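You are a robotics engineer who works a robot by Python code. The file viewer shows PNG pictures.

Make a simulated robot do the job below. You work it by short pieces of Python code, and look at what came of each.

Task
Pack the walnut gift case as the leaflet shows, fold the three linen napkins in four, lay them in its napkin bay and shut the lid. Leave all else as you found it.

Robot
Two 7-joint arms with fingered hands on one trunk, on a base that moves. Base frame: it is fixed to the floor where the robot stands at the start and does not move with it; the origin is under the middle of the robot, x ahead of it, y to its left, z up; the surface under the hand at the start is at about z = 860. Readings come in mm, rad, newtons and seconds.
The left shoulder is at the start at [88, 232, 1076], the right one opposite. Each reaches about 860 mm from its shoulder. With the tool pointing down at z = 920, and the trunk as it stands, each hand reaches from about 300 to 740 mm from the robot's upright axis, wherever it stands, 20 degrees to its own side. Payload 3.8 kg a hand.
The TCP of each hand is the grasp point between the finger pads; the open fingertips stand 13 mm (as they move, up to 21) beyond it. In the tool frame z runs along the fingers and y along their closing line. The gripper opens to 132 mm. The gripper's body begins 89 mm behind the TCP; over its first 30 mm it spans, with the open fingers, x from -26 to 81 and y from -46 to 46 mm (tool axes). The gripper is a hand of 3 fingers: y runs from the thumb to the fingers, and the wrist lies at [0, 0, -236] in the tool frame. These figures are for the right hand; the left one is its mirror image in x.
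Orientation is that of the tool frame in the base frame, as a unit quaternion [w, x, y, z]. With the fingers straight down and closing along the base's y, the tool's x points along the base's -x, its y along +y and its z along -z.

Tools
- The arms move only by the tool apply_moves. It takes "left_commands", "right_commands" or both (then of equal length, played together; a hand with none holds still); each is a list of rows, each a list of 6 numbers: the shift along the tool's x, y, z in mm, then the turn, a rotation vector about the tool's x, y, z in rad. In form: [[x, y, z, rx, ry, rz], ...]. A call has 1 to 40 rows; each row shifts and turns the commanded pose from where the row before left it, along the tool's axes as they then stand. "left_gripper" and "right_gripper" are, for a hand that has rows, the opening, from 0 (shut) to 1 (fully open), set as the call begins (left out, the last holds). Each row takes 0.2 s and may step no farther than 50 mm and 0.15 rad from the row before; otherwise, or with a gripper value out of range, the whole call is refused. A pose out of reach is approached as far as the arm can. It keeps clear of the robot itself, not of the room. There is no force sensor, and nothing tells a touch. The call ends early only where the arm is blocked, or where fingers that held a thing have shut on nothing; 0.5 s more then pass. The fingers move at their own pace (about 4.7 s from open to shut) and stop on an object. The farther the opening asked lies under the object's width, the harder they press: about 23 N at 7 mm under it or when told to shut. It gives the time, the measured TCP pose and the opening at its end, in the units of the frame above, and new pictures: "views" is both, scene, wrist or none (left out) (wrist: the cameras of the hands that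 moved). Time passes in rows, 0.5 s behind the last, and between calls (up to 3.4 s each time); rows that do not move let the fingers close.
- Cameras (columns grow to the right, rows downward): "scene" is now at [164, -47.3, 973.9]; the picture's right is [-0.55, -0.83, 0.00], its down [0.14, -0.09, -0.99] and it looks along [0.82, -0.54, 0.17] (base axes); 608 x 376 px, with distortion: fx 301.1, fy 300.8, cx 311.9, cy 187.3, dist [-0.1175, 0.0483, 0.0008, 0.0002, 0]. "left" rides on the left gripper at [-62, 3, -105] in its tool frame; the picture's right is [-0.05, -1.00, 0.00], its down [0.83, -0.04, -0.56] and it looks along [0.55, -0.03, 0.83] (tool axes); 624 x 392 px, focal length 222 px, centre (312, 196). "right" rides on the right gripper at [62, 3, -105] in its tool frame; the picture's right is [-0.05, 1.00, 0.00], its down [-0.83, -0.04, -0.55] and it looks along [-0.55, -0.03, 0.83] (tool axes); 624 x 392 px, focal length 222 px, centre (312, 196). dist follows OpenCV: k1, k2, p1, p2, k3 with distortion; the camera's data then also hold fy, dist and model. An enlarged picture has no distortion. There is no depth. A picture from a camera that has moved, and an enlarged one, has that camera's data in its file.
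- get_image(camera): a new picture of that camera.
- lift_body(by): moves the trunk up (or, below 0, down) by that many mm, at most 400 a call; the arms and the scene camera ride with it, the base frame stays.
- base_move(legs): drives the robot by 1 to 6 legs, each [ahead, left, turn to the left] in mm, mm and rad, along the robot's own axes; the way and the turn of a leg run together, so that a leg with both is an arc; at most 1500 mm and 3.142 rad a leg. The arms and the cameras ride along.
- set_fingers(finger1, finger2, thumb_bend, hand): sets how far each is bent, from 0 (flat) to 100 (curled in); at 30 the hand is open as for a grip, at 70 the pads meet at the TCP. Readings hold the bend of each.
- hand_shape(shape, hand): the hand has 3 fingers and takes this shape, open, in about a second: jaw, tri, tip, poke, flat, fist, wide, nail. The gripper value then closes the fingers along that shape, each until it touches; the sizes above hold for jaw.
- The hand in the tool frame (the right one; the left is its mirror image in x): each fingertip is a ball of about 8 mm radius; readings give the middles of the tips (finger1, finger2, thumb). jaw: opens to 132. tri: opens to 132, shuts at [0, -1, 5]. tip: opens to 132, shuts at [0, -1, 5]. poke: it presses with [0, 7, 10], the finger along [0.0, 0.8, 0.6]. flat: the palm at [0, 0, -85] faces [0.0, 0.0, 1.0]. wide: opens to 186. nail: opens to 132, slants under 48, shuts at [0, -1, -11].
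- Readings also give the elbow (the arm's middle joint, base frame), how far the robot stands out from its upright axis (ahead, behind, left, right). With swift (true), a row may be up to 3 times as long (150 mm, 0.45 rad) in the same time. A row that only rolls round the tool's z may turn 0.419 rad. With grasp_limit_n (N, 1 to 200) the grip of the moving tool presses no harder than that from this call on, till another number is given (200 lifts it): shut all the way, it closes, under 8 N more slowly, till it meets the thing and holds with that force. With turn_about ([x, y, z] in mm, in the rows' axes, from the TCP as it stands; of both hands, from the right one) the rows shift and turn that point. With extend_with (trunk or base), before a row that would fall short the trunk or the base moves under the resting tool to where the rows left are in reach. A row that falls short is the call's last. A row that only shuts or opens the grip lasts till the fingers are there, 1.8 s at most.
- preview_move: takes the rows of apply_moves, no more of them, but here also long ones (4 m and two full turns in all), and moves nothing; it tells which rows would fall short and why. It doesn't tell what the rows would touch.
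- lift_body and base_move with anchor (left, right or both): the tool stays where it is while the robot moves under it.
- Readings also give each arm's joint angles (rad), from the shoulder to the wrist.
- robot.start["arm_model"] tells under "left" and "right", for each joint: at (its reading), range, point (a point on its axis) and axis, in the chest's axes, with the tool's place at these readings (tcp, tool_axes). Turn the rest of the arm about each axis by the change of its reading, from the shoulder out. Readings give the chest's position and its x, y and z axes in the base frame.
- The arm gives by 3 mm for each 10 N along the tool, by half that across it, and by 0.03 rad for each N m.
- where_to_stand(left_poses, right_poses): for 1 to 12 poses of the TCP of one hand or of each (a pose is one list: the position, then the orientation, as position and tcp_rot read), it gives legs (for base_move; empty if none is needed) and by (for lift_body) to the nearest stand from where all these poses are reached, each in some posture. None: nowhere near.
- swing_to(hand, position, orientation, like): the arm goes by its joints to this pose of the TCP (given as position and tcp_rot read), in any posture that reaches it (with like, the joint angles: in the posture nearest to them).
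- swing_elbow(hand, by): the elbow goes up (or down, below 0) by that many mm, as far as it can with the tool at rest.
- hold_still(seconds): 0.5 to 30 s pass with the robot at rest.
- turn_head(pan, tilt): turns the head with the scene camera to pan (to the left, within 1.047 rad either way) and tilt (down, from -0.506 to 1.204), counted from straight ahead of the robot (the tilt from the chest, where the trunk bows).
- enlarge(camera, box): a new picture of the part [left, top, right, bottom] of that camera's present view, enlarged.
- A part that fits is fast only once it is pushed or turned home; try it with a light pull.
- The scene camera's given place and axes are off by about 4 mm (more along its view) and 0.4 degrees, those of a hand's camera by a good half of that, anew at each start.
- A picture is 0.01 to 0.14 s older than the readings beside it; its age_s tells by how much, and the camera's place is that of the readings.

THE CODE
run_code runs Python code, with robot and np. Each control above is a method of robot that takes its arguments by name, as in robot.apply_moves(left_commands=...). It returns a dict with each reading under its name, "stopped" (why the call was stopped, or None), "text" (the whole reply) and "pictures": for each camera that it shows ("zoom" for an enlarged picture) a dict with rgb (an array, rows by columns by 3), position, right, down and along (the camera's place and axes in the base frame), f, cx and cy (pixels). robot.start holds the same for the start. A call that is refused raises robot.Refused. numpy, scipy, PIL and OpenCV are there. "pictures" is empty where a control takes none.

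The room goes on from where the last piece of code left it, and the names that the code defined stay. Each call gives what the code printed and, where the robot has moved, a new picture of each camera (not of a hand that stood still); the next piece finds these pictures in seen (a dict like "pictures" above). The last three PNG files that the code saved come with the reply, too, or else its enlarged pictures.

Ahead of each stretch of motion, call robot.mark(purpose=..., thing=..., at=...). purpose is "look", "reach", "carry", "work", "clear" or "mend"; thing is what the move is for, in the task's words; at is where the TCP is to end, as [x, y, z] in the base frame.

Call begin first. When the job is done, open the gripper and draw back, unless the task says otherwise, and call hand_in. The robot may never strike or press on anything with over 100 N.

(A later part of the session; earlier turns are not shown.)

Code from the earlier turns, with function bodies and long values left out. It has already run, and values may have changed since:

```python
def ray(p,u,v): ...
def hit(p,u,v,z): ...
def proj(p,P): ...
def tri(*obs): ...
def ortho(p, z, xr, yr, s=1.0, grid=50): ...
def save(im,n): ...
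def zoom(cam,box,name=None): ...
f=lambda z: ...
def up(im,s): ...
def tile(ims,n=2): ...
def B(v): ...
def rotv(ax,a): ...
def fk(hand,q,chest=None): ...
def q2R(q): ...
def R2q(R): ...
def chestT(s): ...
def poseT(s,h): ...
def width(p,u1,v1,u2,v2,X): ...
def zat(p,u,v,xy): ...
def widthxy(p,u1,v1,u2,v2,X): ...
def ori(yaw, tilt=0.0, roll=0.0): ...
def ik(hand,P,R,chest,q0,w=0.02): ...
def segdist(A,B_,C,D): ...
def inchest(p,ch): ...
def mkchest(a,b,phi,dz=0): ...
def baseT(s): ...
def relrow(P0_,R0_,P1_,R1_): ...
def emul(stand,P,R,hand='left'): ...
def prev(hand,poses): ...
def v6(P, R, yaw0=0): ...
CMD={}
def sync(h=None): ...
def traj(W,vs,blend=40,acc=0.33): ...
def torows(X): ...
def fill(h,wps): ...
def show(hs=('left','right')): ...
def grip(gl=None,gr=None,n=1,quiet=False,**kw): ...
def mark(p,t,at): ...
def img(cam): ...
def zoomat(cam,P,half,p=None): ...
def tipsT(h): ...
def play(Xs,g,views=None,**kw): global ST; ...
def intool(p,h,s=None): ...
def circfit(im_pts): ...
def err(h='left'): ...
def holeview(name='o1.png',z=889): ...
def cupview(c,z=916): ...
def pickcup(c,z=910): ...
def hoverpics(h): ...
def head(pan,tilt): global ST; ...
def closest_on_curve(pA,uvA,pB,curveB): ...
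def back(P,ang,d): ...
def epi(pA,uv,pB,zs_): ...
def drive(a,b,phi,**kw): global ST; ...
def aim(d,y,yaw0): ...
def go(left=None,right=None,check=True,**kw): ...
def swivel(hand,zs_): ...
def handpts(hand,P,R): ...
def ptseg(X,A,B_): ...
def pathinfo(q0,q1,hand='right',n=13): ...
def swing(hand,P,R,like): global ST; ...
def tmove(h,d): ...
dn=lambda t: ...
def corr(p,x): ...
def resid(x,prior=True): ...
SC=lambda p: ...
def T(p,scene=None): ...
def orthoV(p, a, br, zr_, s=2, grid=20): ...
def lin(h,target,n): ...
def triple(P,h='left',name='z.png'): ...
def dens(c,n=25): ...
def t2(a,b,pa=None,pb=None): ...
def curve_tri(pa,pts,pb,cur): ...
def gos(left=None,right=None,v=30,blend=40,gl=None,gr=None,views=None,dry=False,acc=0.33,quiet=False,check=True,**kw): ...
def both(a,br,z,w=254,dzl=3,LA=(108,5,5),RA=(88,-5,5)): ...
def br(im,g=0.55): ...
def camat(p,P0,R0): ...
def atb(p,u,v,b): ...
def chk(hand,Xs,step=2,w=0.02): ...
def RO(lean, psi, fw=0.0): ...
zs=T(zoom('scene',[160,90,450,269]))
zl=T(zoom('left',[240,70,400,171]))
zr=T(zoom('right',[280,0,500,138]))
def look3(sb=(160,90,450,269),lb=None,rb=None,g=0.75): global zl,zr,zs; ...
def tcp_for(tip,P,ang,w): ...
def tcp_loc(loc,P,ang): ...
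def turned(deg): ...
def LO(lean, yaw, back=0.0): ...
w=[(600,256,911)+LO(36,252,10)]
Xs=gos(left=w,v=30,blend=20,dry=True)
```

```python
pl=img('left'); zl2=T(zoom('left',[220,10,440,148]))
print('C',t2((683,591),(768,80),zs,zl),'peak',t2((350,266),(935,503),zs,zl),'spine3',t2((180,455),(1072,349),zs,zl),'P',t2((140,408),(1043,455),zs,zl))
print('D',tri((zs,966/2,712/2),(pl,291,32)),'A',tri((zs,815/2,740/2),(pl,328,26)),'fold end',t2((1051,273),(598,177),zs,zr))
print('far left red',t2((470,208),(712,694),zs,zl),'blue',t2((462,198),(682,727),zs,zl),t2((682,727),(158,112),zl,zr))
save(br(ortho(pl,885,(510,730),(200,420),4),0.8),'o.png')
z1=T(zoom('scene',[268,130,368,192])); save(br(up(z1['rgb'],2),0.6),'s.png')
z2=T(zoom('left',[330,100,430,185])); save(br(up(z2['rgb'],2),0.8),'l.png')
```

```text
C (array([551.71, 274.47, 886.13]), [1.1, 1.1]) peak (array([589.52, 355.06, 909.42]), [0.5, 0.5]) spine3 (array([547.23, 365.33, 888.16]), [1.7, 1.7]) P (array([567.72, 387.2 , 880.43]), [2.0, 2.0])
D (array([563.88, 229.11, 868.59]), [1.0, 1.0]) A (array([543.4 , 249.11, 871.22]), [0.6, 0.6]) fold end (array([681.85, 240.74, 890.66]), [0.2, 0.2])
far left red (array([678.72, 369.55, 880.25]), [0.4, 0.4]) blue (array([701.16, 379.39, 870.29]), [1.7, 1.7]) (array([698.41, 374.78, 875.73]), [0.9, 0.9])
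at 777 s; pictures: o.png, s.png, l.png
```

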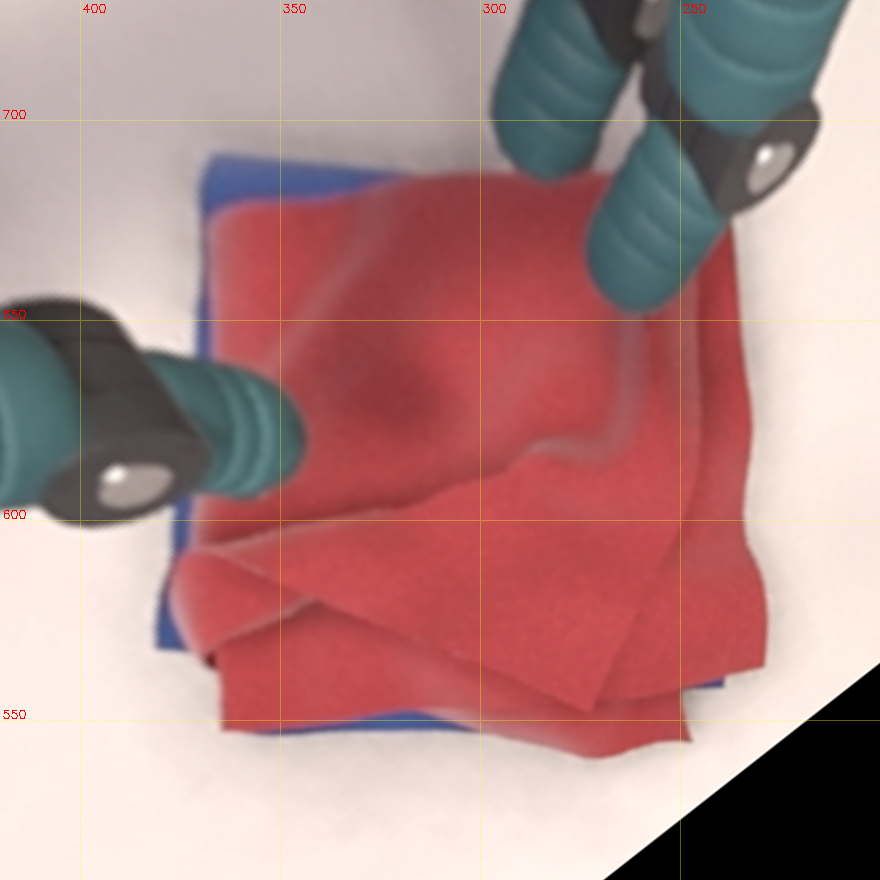

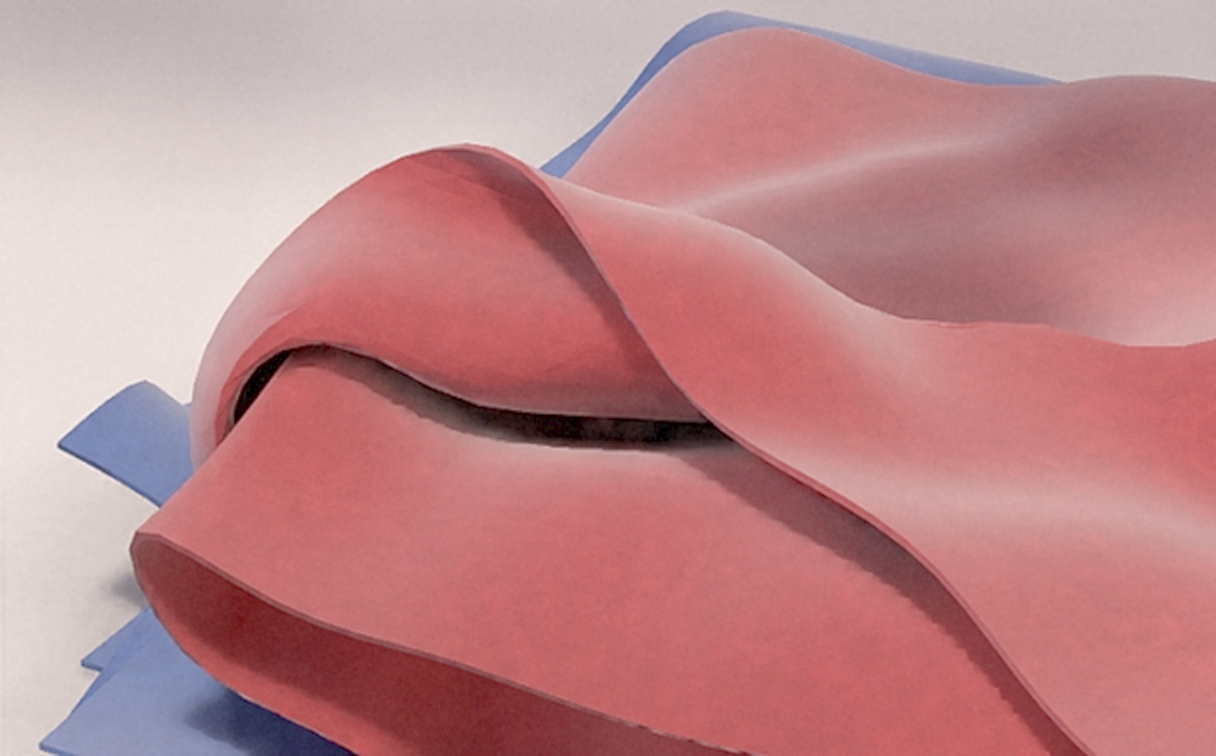

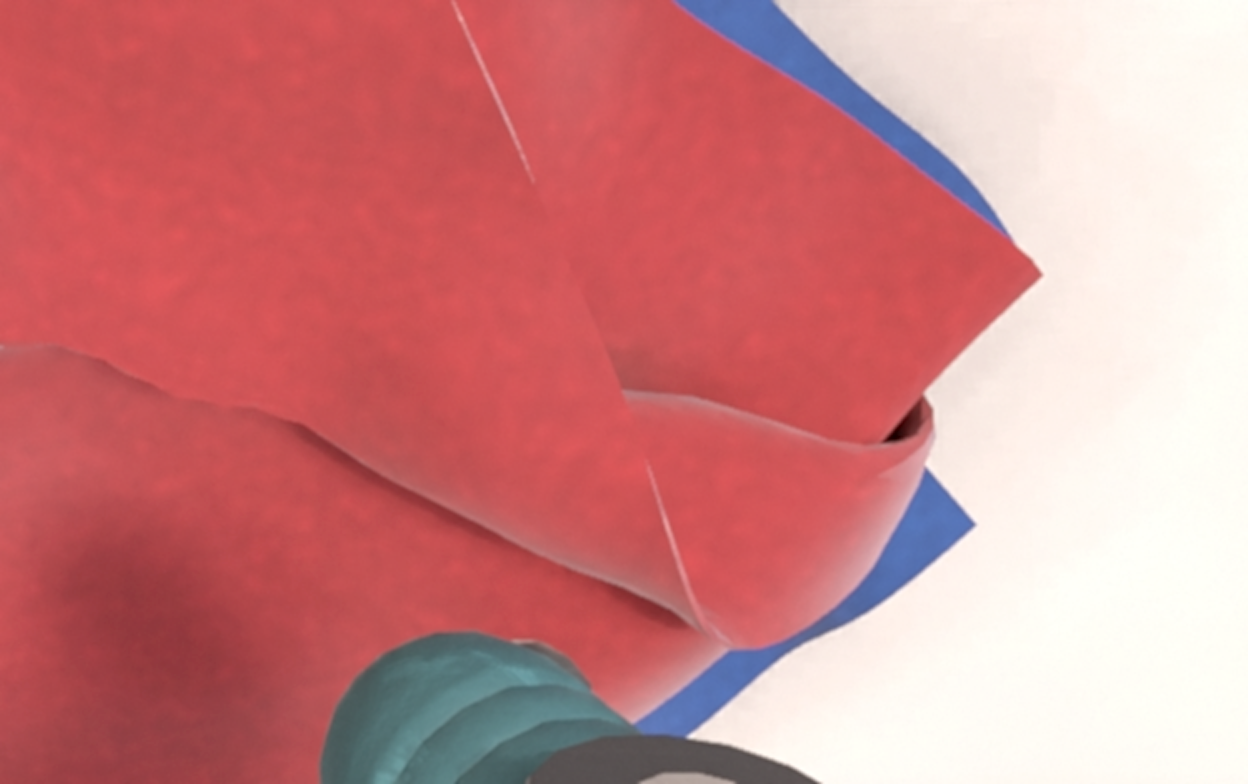

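```python
A8=(268,0,10)
w=[tcp_for('f',(622,345,935),A8,44),tcp_for('f',(620,350,899.5),A8,44),tcp_for('f',(590,350,899),A8,44),tcp_for('f',(563,349,900),A8,44)]
print(np.round(w))
Xs=gos(left=w,v=[32,12,8,8],blend=7,dry=True); chk('left',Xs['left'],6)
mark('work','red napkin, turned-back hem',w[-1])
gos(left=w,v=[32,12,8,8],blend=7); print(tipsT('left').round(1))
look3(sb=(230,100,430,224),lb=(130,0,470,214),rb=(60,30,210,124))
```

```text
[[593. 346. 946. 268.   0.  10.]
 [591. 351. 910. 268.   0.  10.]
 [561. 351. 910. 268.   0.  10.]
 [534. 350. 911. 268.   0.  10.]]
20 rows: every row is in reach
left 
[612. 285. 980. 215.   0.  -0.] [ 1.7   0.86 -1.37  1.67  1.7  -1.49  0.19] 0.0 elbow [ 465.  545. 1236.] leaf 559
[601. 320. 960. 245.  -1.   6.] [ 1.67  0.9  -1.42  1.65  1.76 -1.51  0.63] 0.0 elbow [ 458.  560. 1230.] leaf 590
[592. 350. 919. 268.   0.  10.] [ 1.6   0.94 -1.46  1.63  1.78 -1.46  0.94] 0.0 elbow [ 450.  577. 1211.] leaf 624
[548. 350. 910. 268.   0.  10.] [ 1.58  1.01 -1.47  1.83  1.75 -1.42  1.06] 0.0 elbow [ 437.  598. 1212.] leaf 617
[534. 350. 911. 268.   0.  10.] [ 1.58  1.03 -1.47  1.88  1.74 -1.41  1.1 ] 0.0 elbow [ 434.  602. 1214.] leaf 614
left at [532.2 350.3 911.1 268.   -0.1  10.3] err [-2.3  0.3  0.5  0.  -0.1  0.3] w 42.9 q [ 1.57  1.03 -1.47  1.89  1.74 -1.41  1.1 ] elbow [ 433.  603. 1213.] tips [[-12.4, 29.9, 4.3], [12.0, 29.5, 4.4], [0.1, -31.0, 3.5]]
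t 781.1 stopped None chest [ 131.  177. 1179.]
[[560.4 336.9 901.5]
 [560.8 361.3 901.5]
 [501.1 351.5 913.2]]
at 781 s; pictures: scene, left, s.png, l.png, r.png
```

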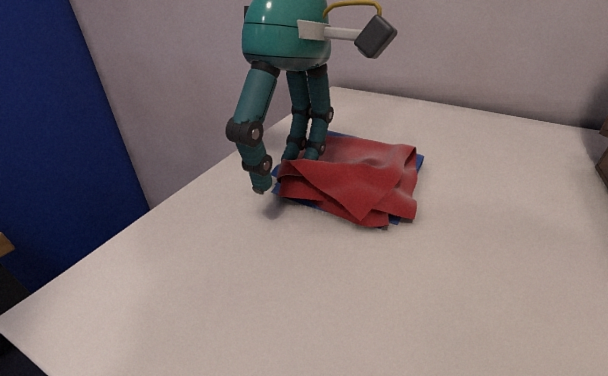

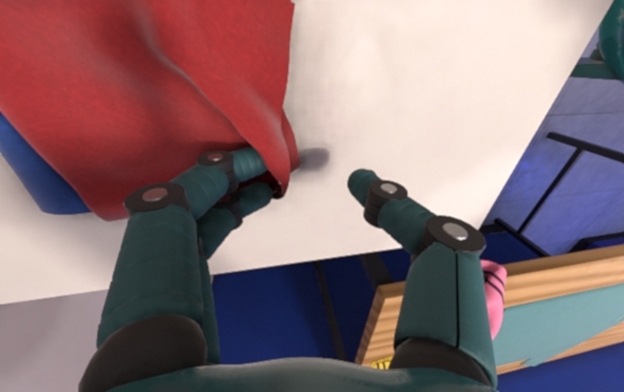

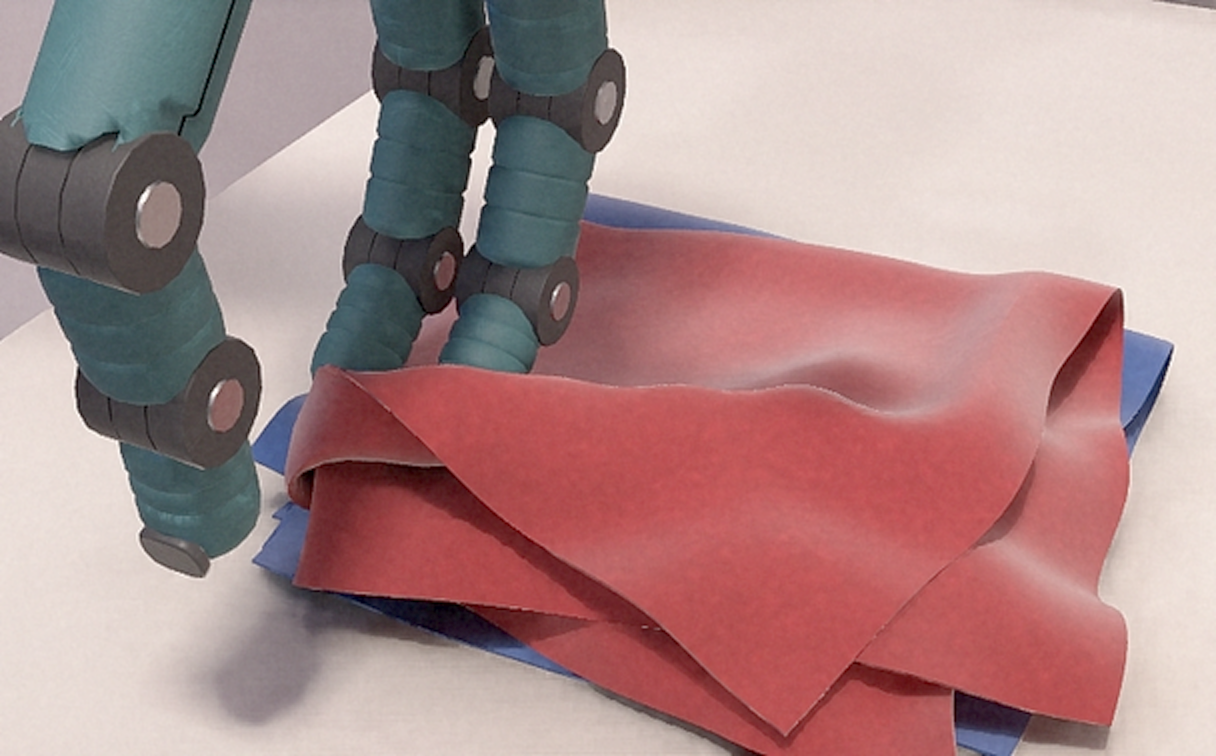

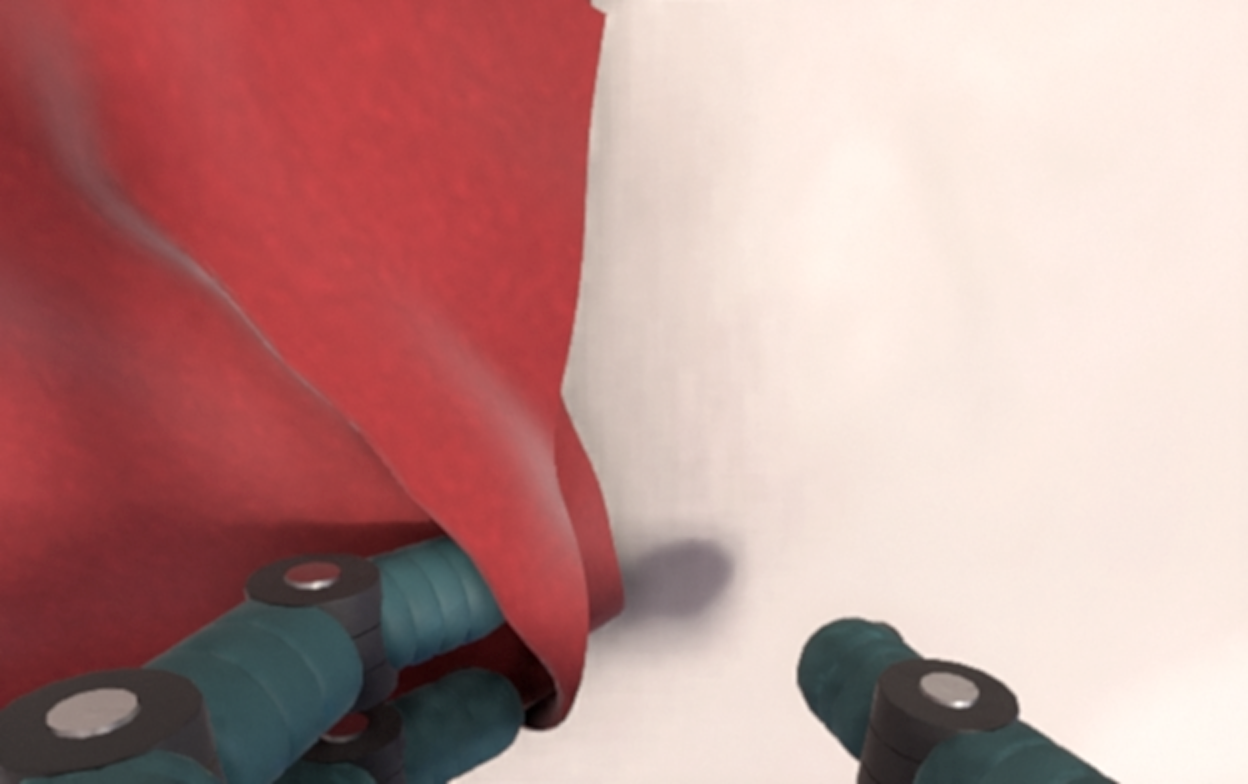

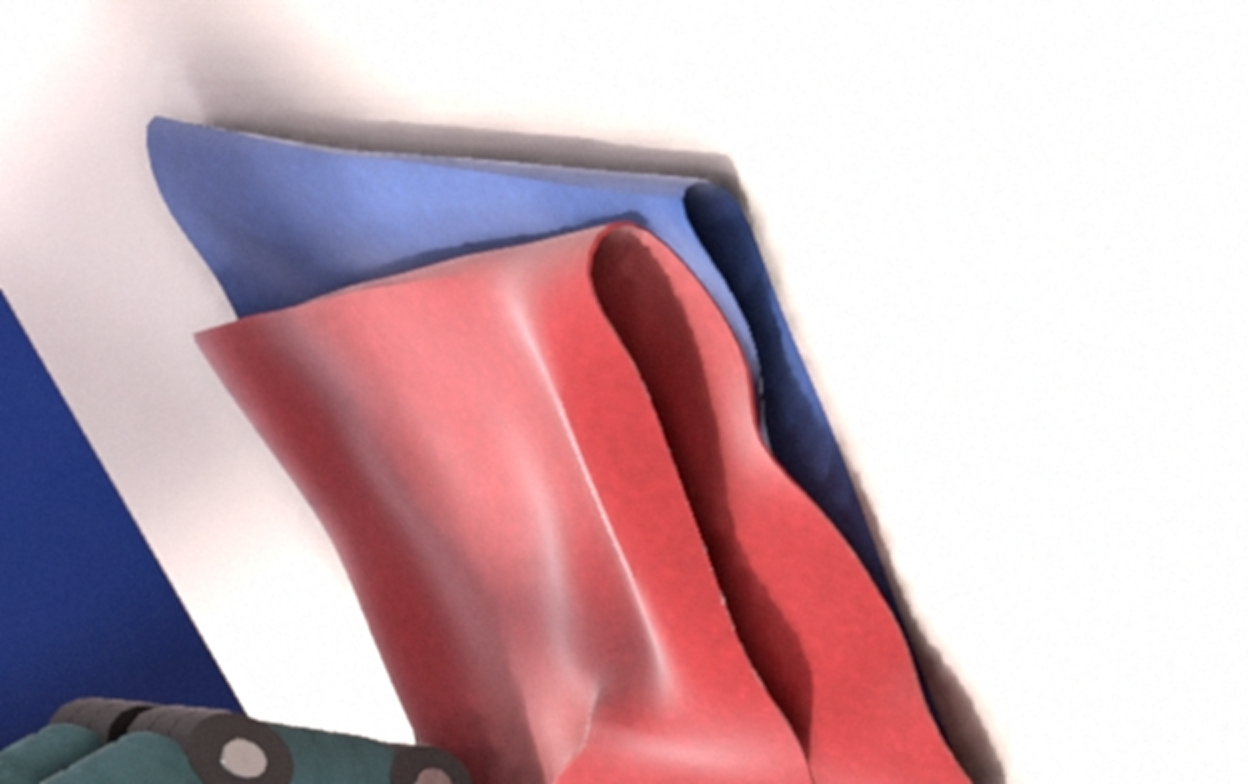

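```python
show()
print(CMD)
import inspect
```

```text
left at [532.2 350.3 911.1 268.   -0.1  10.3] err [-2.3  0.3  0.5  0.  -0.1  0.3] w 42.9 q [ 1.57  1.03 -1.47  1.89  1.74 -1.41  1.1 ] elbow [ 433.  603. 1213.] tips [[-12.4, 29.9, 4.3], [12.0, 29.5, 4.4], [0.1, -31.0, 3.5]]
right at [ 609.  -109.5 1087.4 -180.1    0.1   18.4] err [-1.   0.5 -0.6 -0.1  0.1  0.4] w 15.5 q [ 2.06  1.48 -1.82  1.66  2.25 -1.33  2.05] elbow [ 337. -309. 1325.] tips [[11.6, 15.7, 4.8], [-12.0, 15.7, 5.4], [0.4, -17.2, 3.9]]
t 781.1 stopped None chest [ 131.  177. 1179.]
{'left': array([534.43, 350.  , 910.63, 268.  ,   0.  ,  10.  ]), 'right': array([ 610., -110., 1088., -180.,    0.,   18.])}
at 781 s; pictures: none, as the robot has not moved
```

```python
look3(rb=(60,30,210,124))
```

```text
at 781 s; pictures: s.png, l.png, r.png
```

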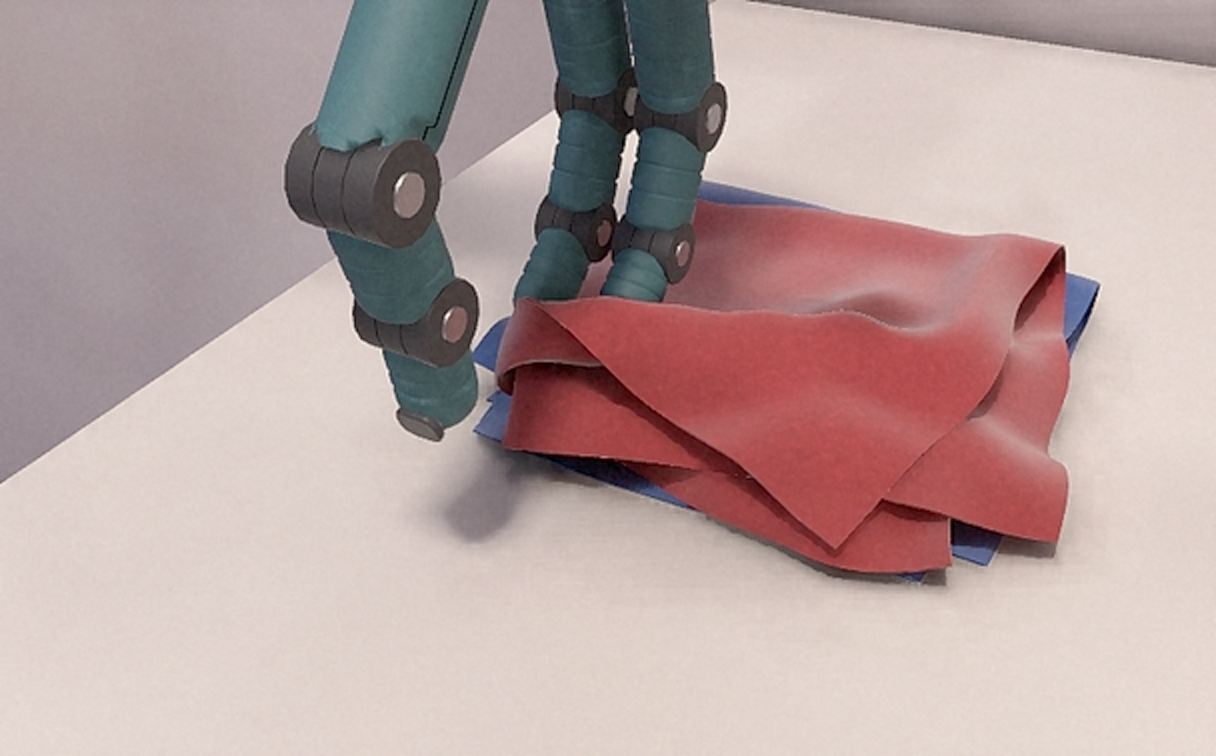

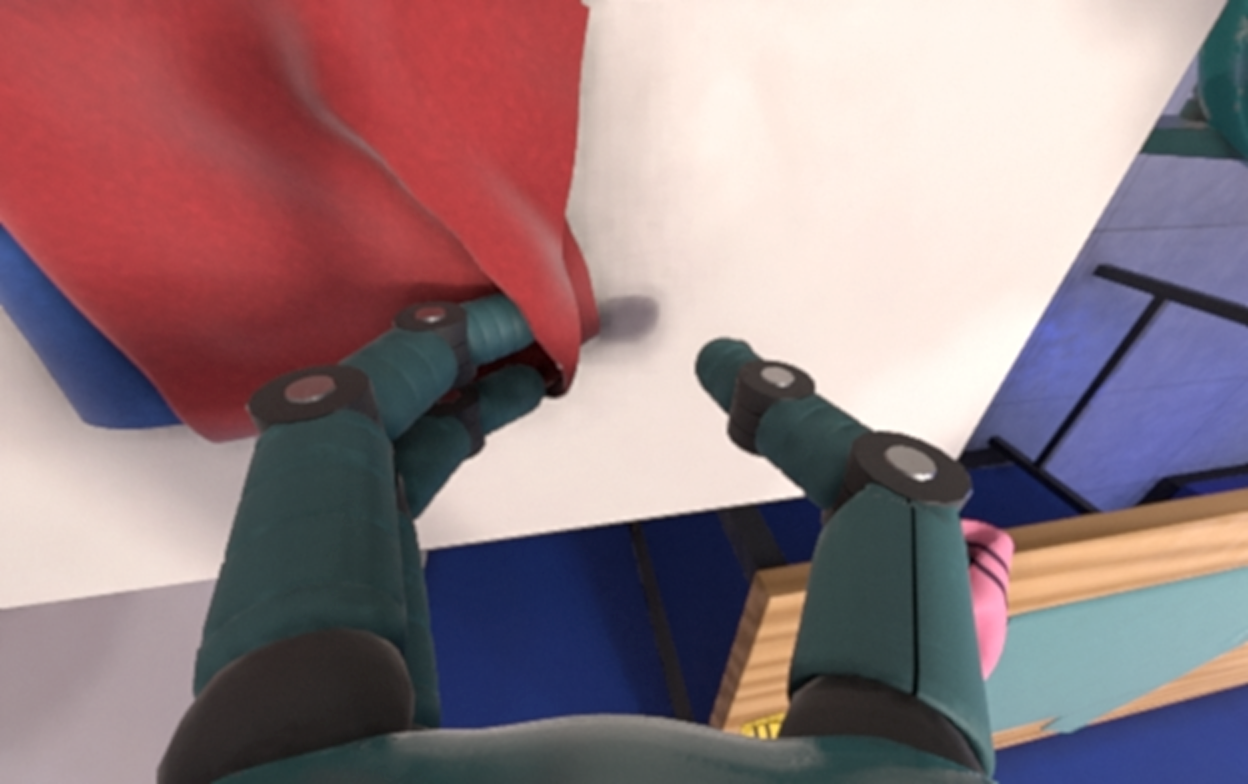

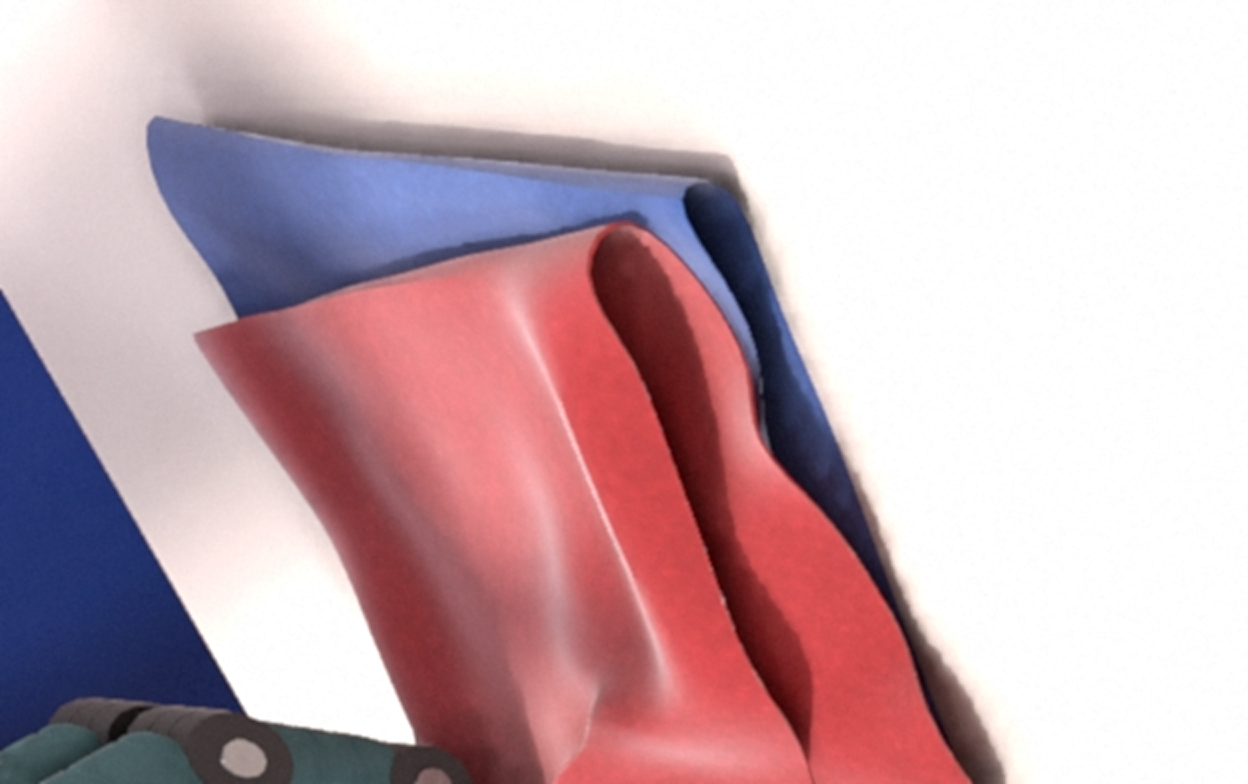

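```python
z1=T(zoom('scene',(265,150,365,212))); save(br(up(z1['rgb'],2),0.6),'s.png')
z2=T(zoom('left',(200,100,350,230))); save(br(up(z2['rgb'],2),0.6),'l.png')
z3=T(zoom('right',(40,30,280,230))); save(br(up(z3['rgb'],2),0.8),'r.png')
print(z1['rgb'].shape,z2['rgb'].shape,z3['rgb'].shape)
```

```text
(378, 608, 3) (392, 624, 3) (392, 624, 3)
at 781 s; pictures: s.png, l.png, r.png
```

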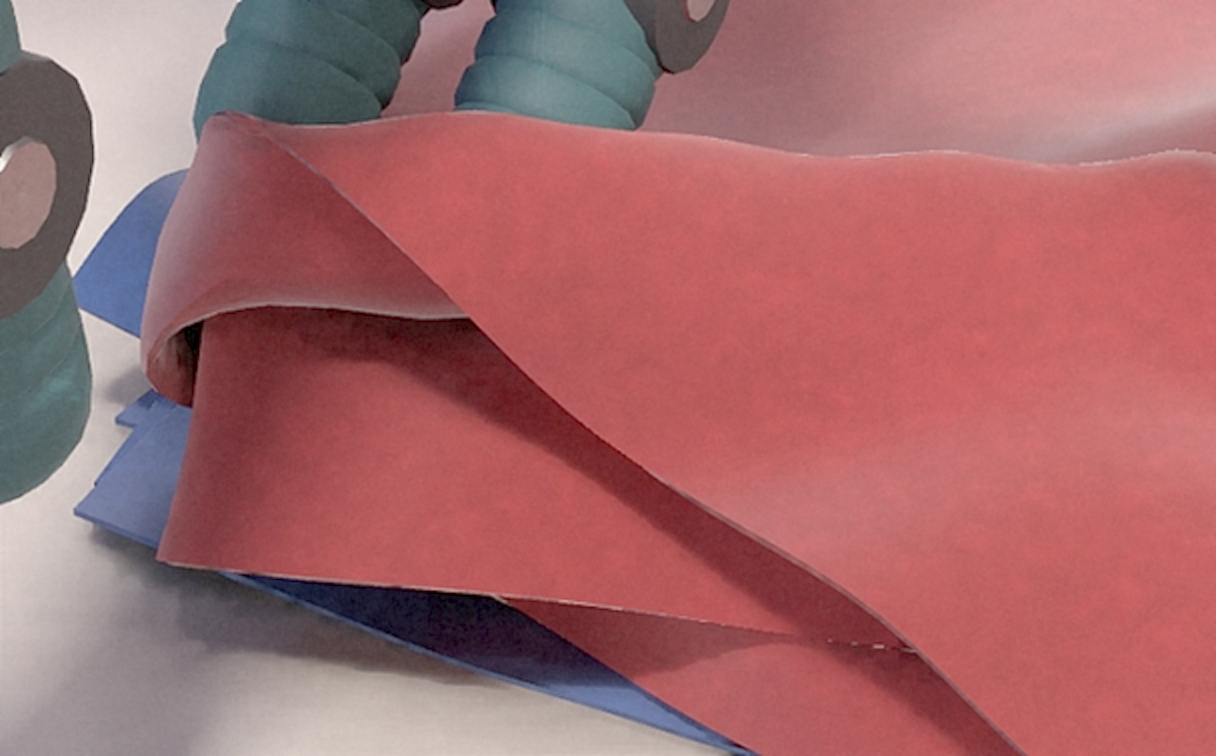

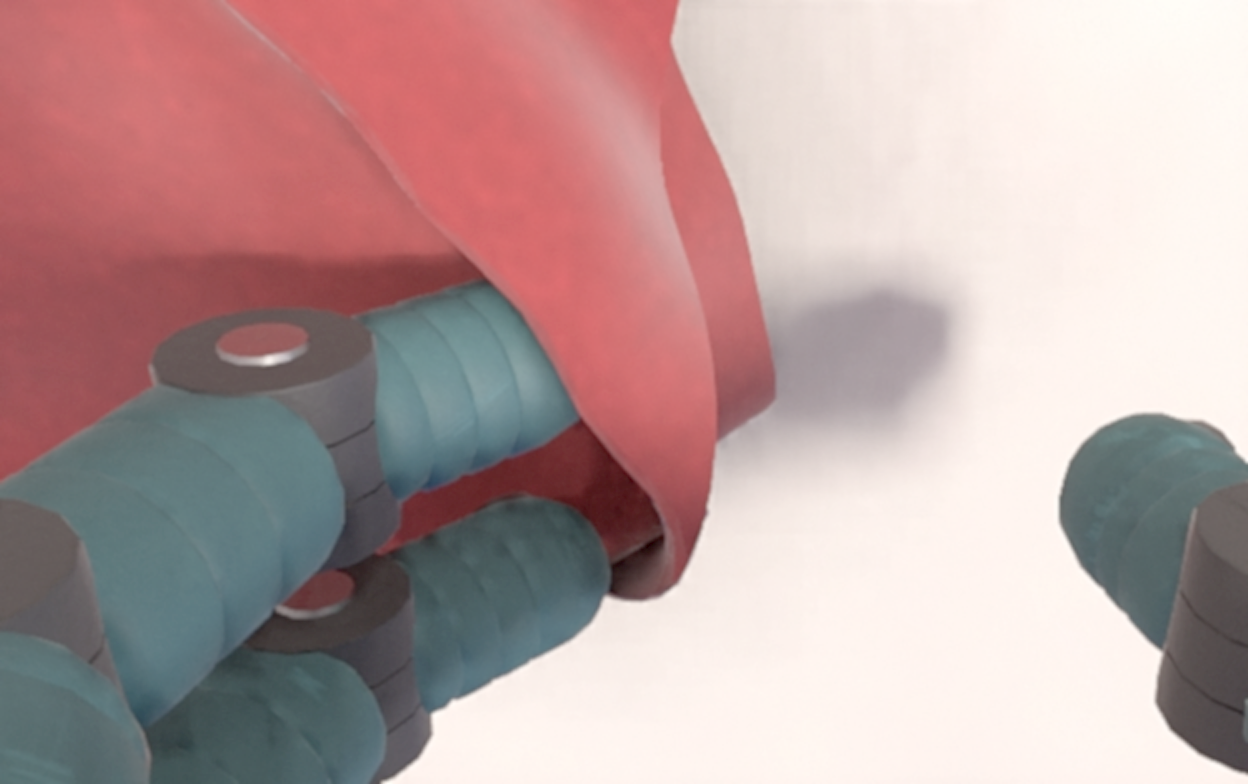

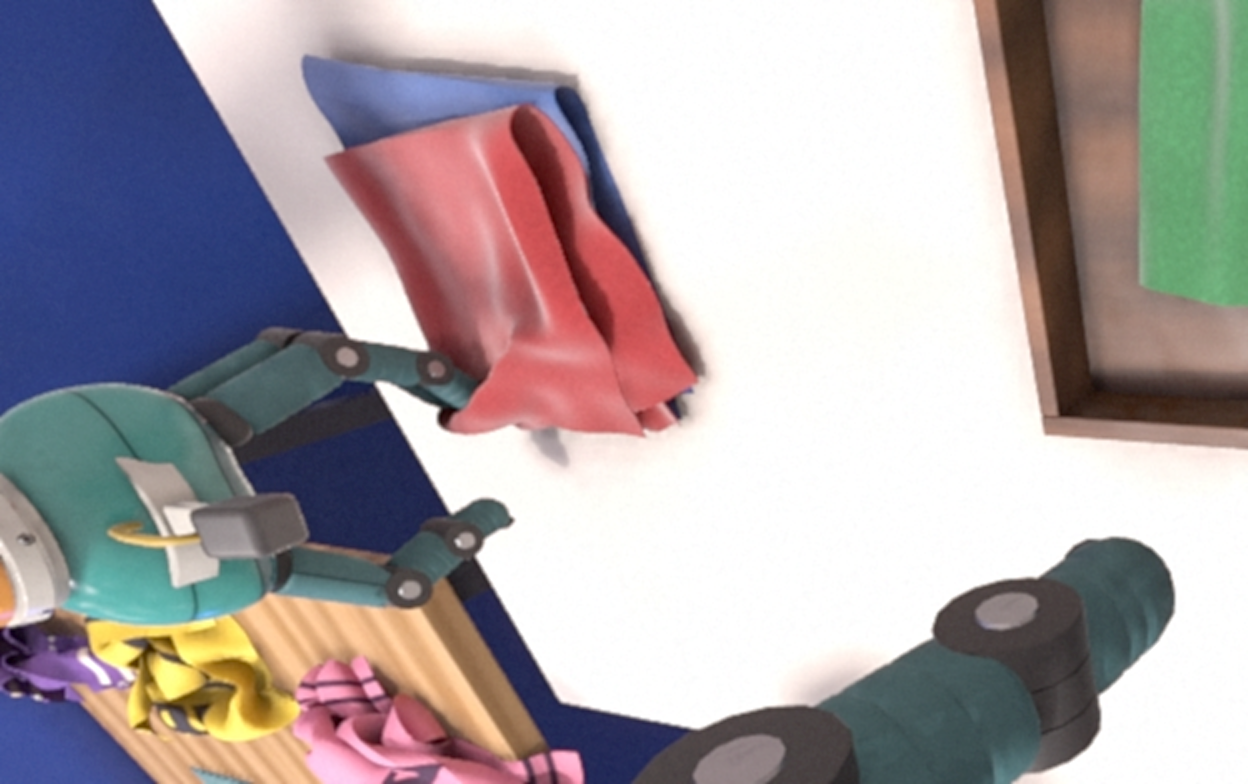

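```python
for n,(a,b) in dict(C=((836,550),(645,435)),D=((1057,541),(697,378)),A=((950,567),(677,424)),FR=((1063,245),(528,105)),bFR=((1100,285),(570,88)),bNR=((992,563),(693,390))).items():
    print(n,t2(a,b,zs,z3))
print('red FL', tri((zl,210/2,440/2),(z3,328/2,157/2)))
print('blue FL', tri((zl,90/2,422/2),(z3,305/2,58/2)))
print('inner spine near', tri((zs,503/2,447/2),(z2,775/2,400/2)))
print('cuff top', tri((zs,525/2,298/2),(z3,440/2,418/2)))
for n,uv in dict(bNL=(474,432),bNL2=(487,402),P=(473,357)).items(): print(n,hit(zs,uv[0]/2,uv[1]/2,866),hit(zs,uv[0]/2,uv[1]/2,875))
print(tipsT('left'))
```

```text
C (array([532.76, 272.15, 873.76]), [1.5, 1.5])
D (array([562.29, 227.69, 869.91]), [1.2, 1.2])
A (array([539.58, 247.71, 873.12]), [1.7, 1.7])
FR (array([675.38, 249.13, 885.22]), [2.5, 2.5])
bFR (array([680.04, 236.86, 872.96]), [1.7, 1.7])
bNR (array([554.33, 240.04, 864.37]), [1.0, 1.0])
red FL (array([660.06, 382.33, 884.8 ]), [0.2, 0.2])
blue FL (array([696.84, 378.51, 875.26]), [0.5, 0.5])
inner spine near (array([534.1 , 360.97, 870.73]), [0.5, 0.5])
cuff top (array([548.43, 361.11, 908.42]), [0.7, 0.7])
bNL [541.7  375.69 866.  ] [531.75 368.36 875.  ]
bNL2 [555.14 380.08 866.  ] [544.56 372.55 875.  ]
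P [572.85 396.11 866.  ] [561.44 387.84 875.  ]
[[560.37 336.93 901.55]
 [560.81 361.33 901.49]
 [501.06 351.52 913.19]]
at 781 s; pictures: none, as the robot has not moved
```

```python
F0=np.array([562.9,349.1,901.0])  # commanded finger ball
print(ori(*CMD['left'][3:])@np.array([0,30,5.5])+CMD['left'][:3])
F0=ori(*CMD['left'][3:])@np.array([0,30,5.5])+CMD['left'][:3]
L1=tcp_for('f',F0,(268,0,-3),44); print(L1)
Lm=tcp_for('f',F0,(268,0,3.5),44)
Xs=gos(left=[Lm,L1,L1],right=[(630,120,1030,-180,0,10),(640,285,945,-180,0,0),(640,288,895,-180,0,0)],v=[32,32,14],dry=True)
chk('right',Xs['right'],3); chk('left',Xs['left'],6)
```

```text
[563. 349. 900.]
(np.float64(532.7716916910193), np.float64(350.0555957865834), np.float64(903.9223837538618), 268, 0, -3)
18 rows: every row is in reach
left 
[ 610. -110. 1088. -180.    0.   18.] [ 2.06  1.47 -1.82  1.65  2.25 -1.34  2.05] 0.0 elbow [ 338. -308. 1326.] leaf 180
[ 615.  -53. 1074. -180.    0.   16.] [ 2.07  1.35 -1.82  1.7   2.21 -1.25  2.2 ] 0.0 elbow [ 368. -283. 1333.] leaf 203
[ 623.   38. 1051. -180.    0.   13.] [ 2.09  1.11 -1.83  1.69  2.17 -1.16  2.41] 0.0 elbow [ 417. -223. 1340.] leaf 223
[ 630.  128. 1024. -180.    0.    9.] [ 2.1   0.83 -1.83  1.57  2.15 -1.12  2.56] 0.0 elbow [ 458. -142. 1337.] leaf 245
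[ 636.  212.  983. -180.    0.    4.] [ 2.07  0.51 -1.85  1.34  2.14 -1.14  2.64] 0.0 elbow [ 482.  -45. 1310.] leaf 278
[ 640.  280.  934. -180.    0.    0.] [ 2.01  0.2  -1.86  1.01  2.14 -1.21  2.63] 0.0 elbow [ 480.   42. 1260.] leaf 311
[ 640.  288.  895. -180.    0.   -0.] [ 1.94  0.13 -1.88  0.93  2.12 -1.18  2.62] 0.0 elbow [ 479.   57. 1232.] leaf 313
[ 640.  288.  895. -180.    0.   -0.] [ 1.94  0.13 -1.88  0.93  2.12 -1.18  2.62] 0.0 elbow [ 479.   57. 1232.] leaf 313
[534. 350. 911. 268.   0.  10.] [ 1.57  1.03 -1.47  1.88  1.74 -1.41  1.1 ] 0.0 elbow [ 434.  603. 1212.] leaf 614
[534. 350. 908. 268.   0.   6.] [ 1.57  1.06 -1.47  1.96  1.67 -1.37  1.16] 0.0 elbow [ 428.  609. 1215.] leaf 613
[533. 350. 905. 268.   0.  -0.] [ 1.56  1.09 -1.48  2.06  1.54 -1.32  1.25] 0.0 elbow [ 422.  618. 1216.] leaf 612
[533. 350. 904. 268.   0.  -3.] [ 1.55  1.1  -1.48  2.1   1.48 -1.3   1.29] 0.0 elbow [ 419.  621. 1216.] leaf 611
[533. 350. 904. 268.   0.  -3.] [ 1.55  1.1  -1.48  2.1   1.48 -1.3   1.29] 0.0 elbow [ 419.  621. 1216.] leaf 611
at 781 s; pictures: scene
```

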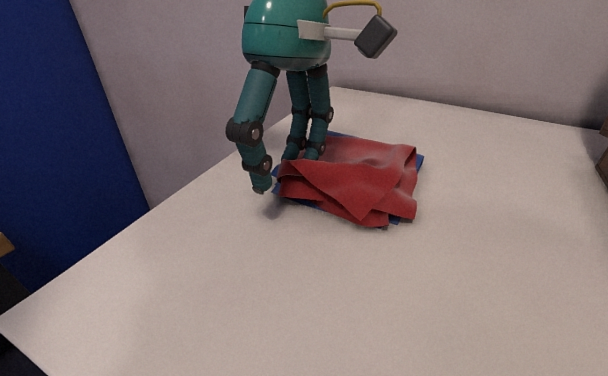

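```python
mark('mend','red napkin',(638,290,893))
gos(left=[Lm,L1,L1],right=[(630,120,1030,-180,0,10),(638,287,945,-180,0,0),(638,290,893,-180,0,0)],v=[32,32,14],gr=22)
look3()
print(tipsT('right'))
```

```text
left at [530.2 349.6 903.7 268.2   0.1  -2.4] err [-2.6 -0.4 -0.2  0.2  0.1  0.6] w 42.9 q [ 1.57  1.1  -1.51  2.1   1.5  -1.29  1.29] elbow [ 419.  619. 1221.] tips [[-12.4, 29.9, 4.3], [12.0, 29.5, 4.4], [0.1, -31.0, 3.5]]
right at [ 638.5  291.   893.8 -180.1    0.     0.4] err [ 0.5  1.   0.8 -0.1  0.   0.4] w 22.2 q [ 1.94  0.12 -1.88  0.92  2.12 -1.17  2.62] elbow [ 477.   59. 1230.] tips [[11.3, 18.8, 4.9], [-11.6, 18.6, 5.0], [-0.2, -20.9, 4.0]]
t 785.3 stopped None chest [ 130.  177. 1180.]
[[649.77 272.21 888.79]
 [626.87 272.47 888.67]
 [638.36 311.93 889.93]]
at 785 s; pictures: scene, right, left, s.png, l.png, r.png
```

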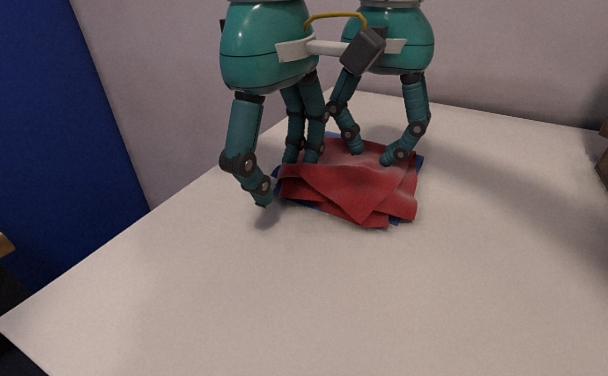

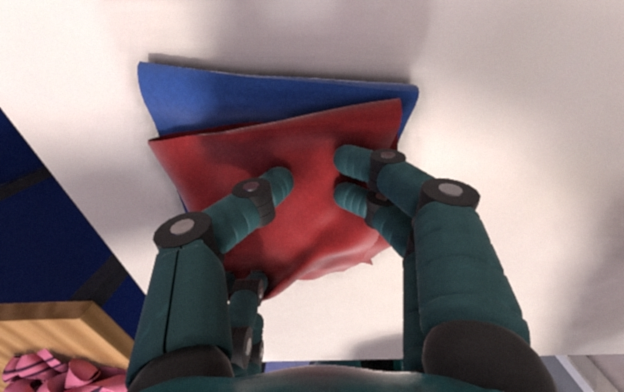

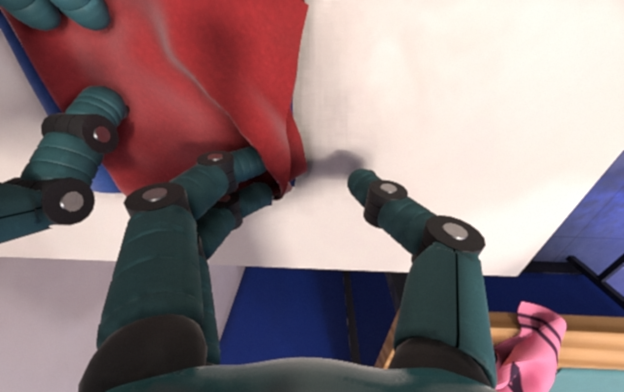

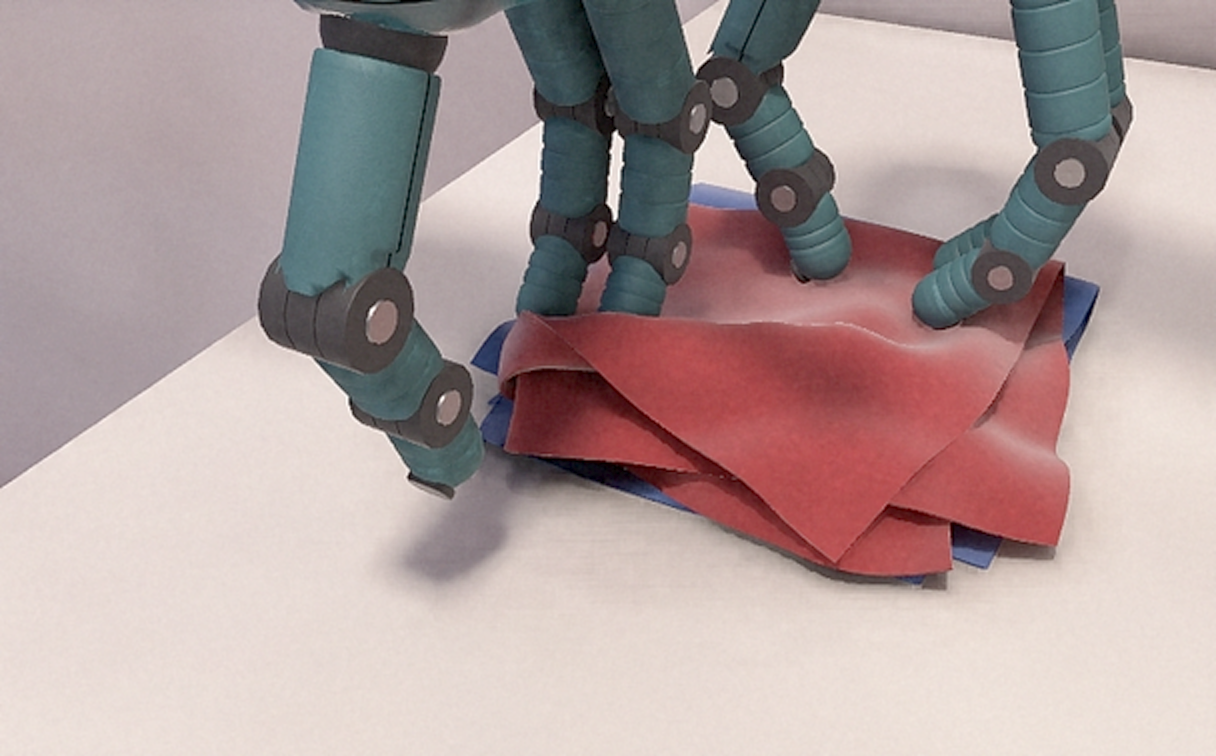

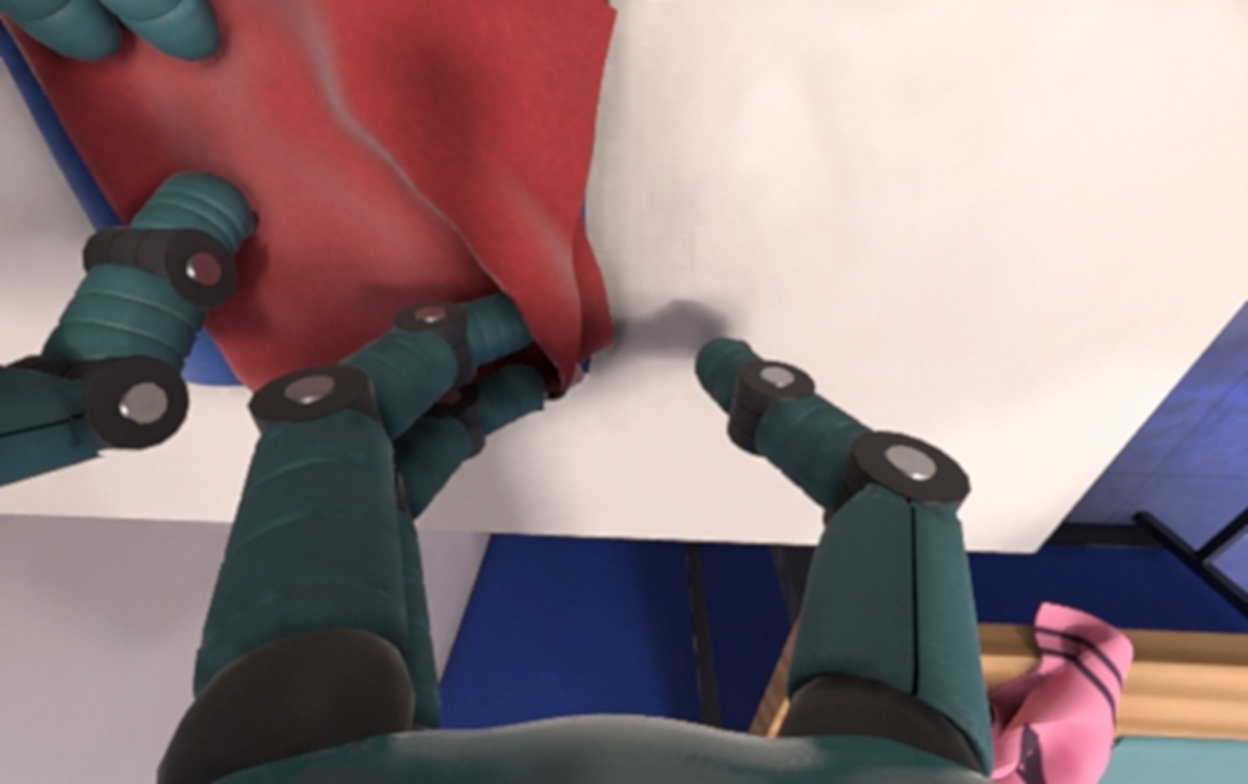

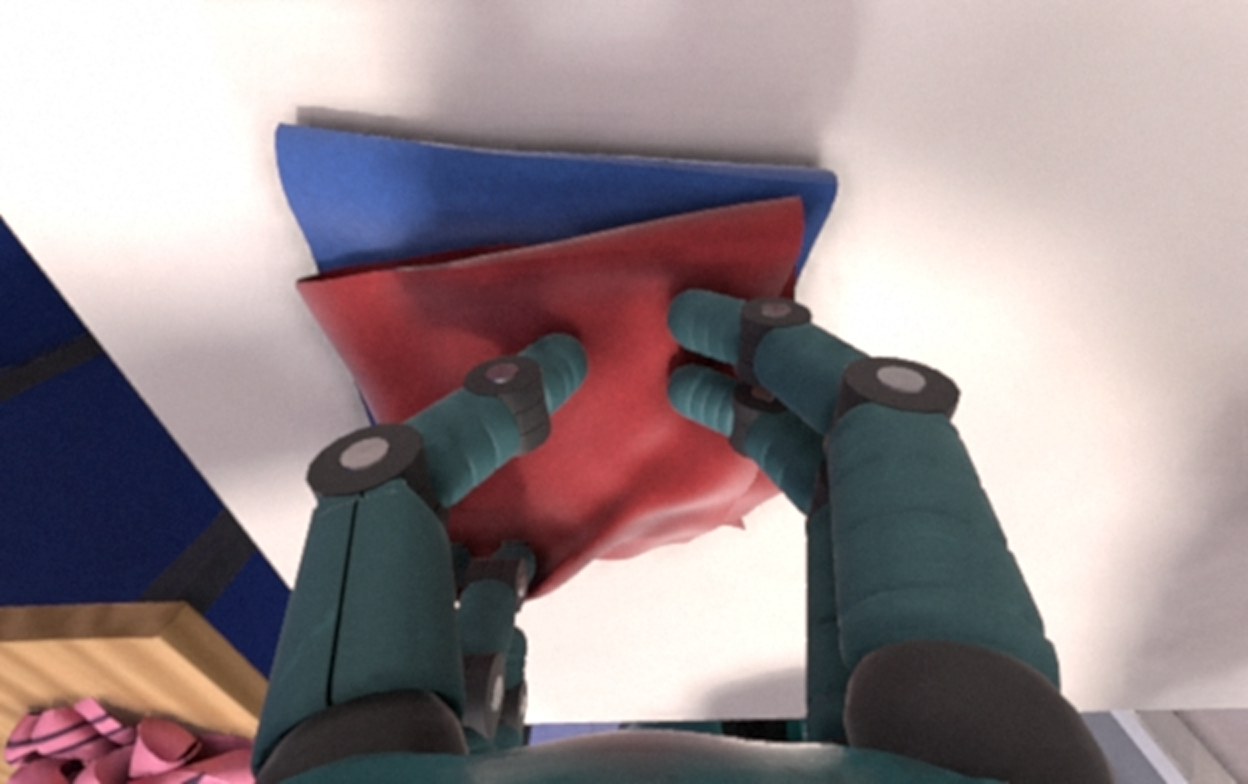

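```python
mark('mend','red napkin',(638,290,880))
play({'right':lin('right',(638,290,881,-180,0,0),3)},{}); show(['right'])
```

```text
right at [ 639.4  291.   881.9 -180.1    0.     0.4] err [ 1.4  1.   0.9 -0.1  0.   0.4] w 22.2 q [ 1.92  0.11 -1.89  0.9   2.11 -1.16  2.62] elbow [ 478.   60. 1222.] tips [[11.3, 18.8, 4.9], [-11.6, 18.6, 5.0], [-0.2, -20.9, 4.0]]
t 786.2 stopped None chest [ 131.  177. 1179.]
at 786 s; pictures: scene, right
```

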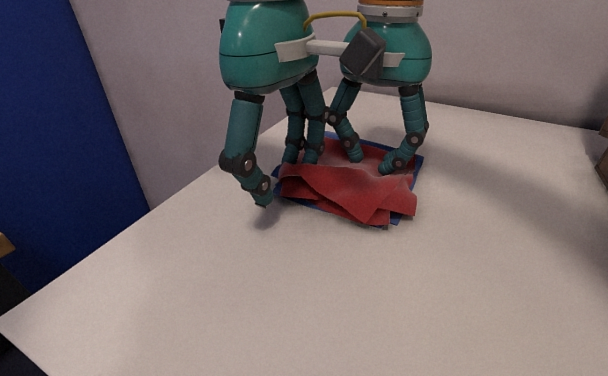

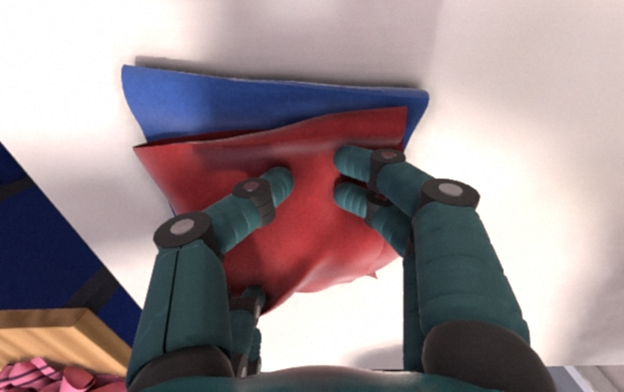

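```python
play({'right':lin('right',(638,290,878,-180,0,0),2)},{}); show(['right'])
look3()
```

```text
right at [ 639.3  291.   879.9 -180.1    0.     0.4] err [ 1.3  1.   1.9 -0.1  0.   0.4] w 22.6 q [ 1.91  0.11 -1.89  0.9   2.1  -1.16  2.62] elbow [ 478.   60. 1220.] tips [[11.3, 18.8, 4.9], [-12.1, 18.4, 5.5], [-0.2, -20.9, 4.0]]
t 787.0 stopped None chest [ 130.  177. 1180.]
at 787 s; pictures: scene, s.png, l.png, r.png
```

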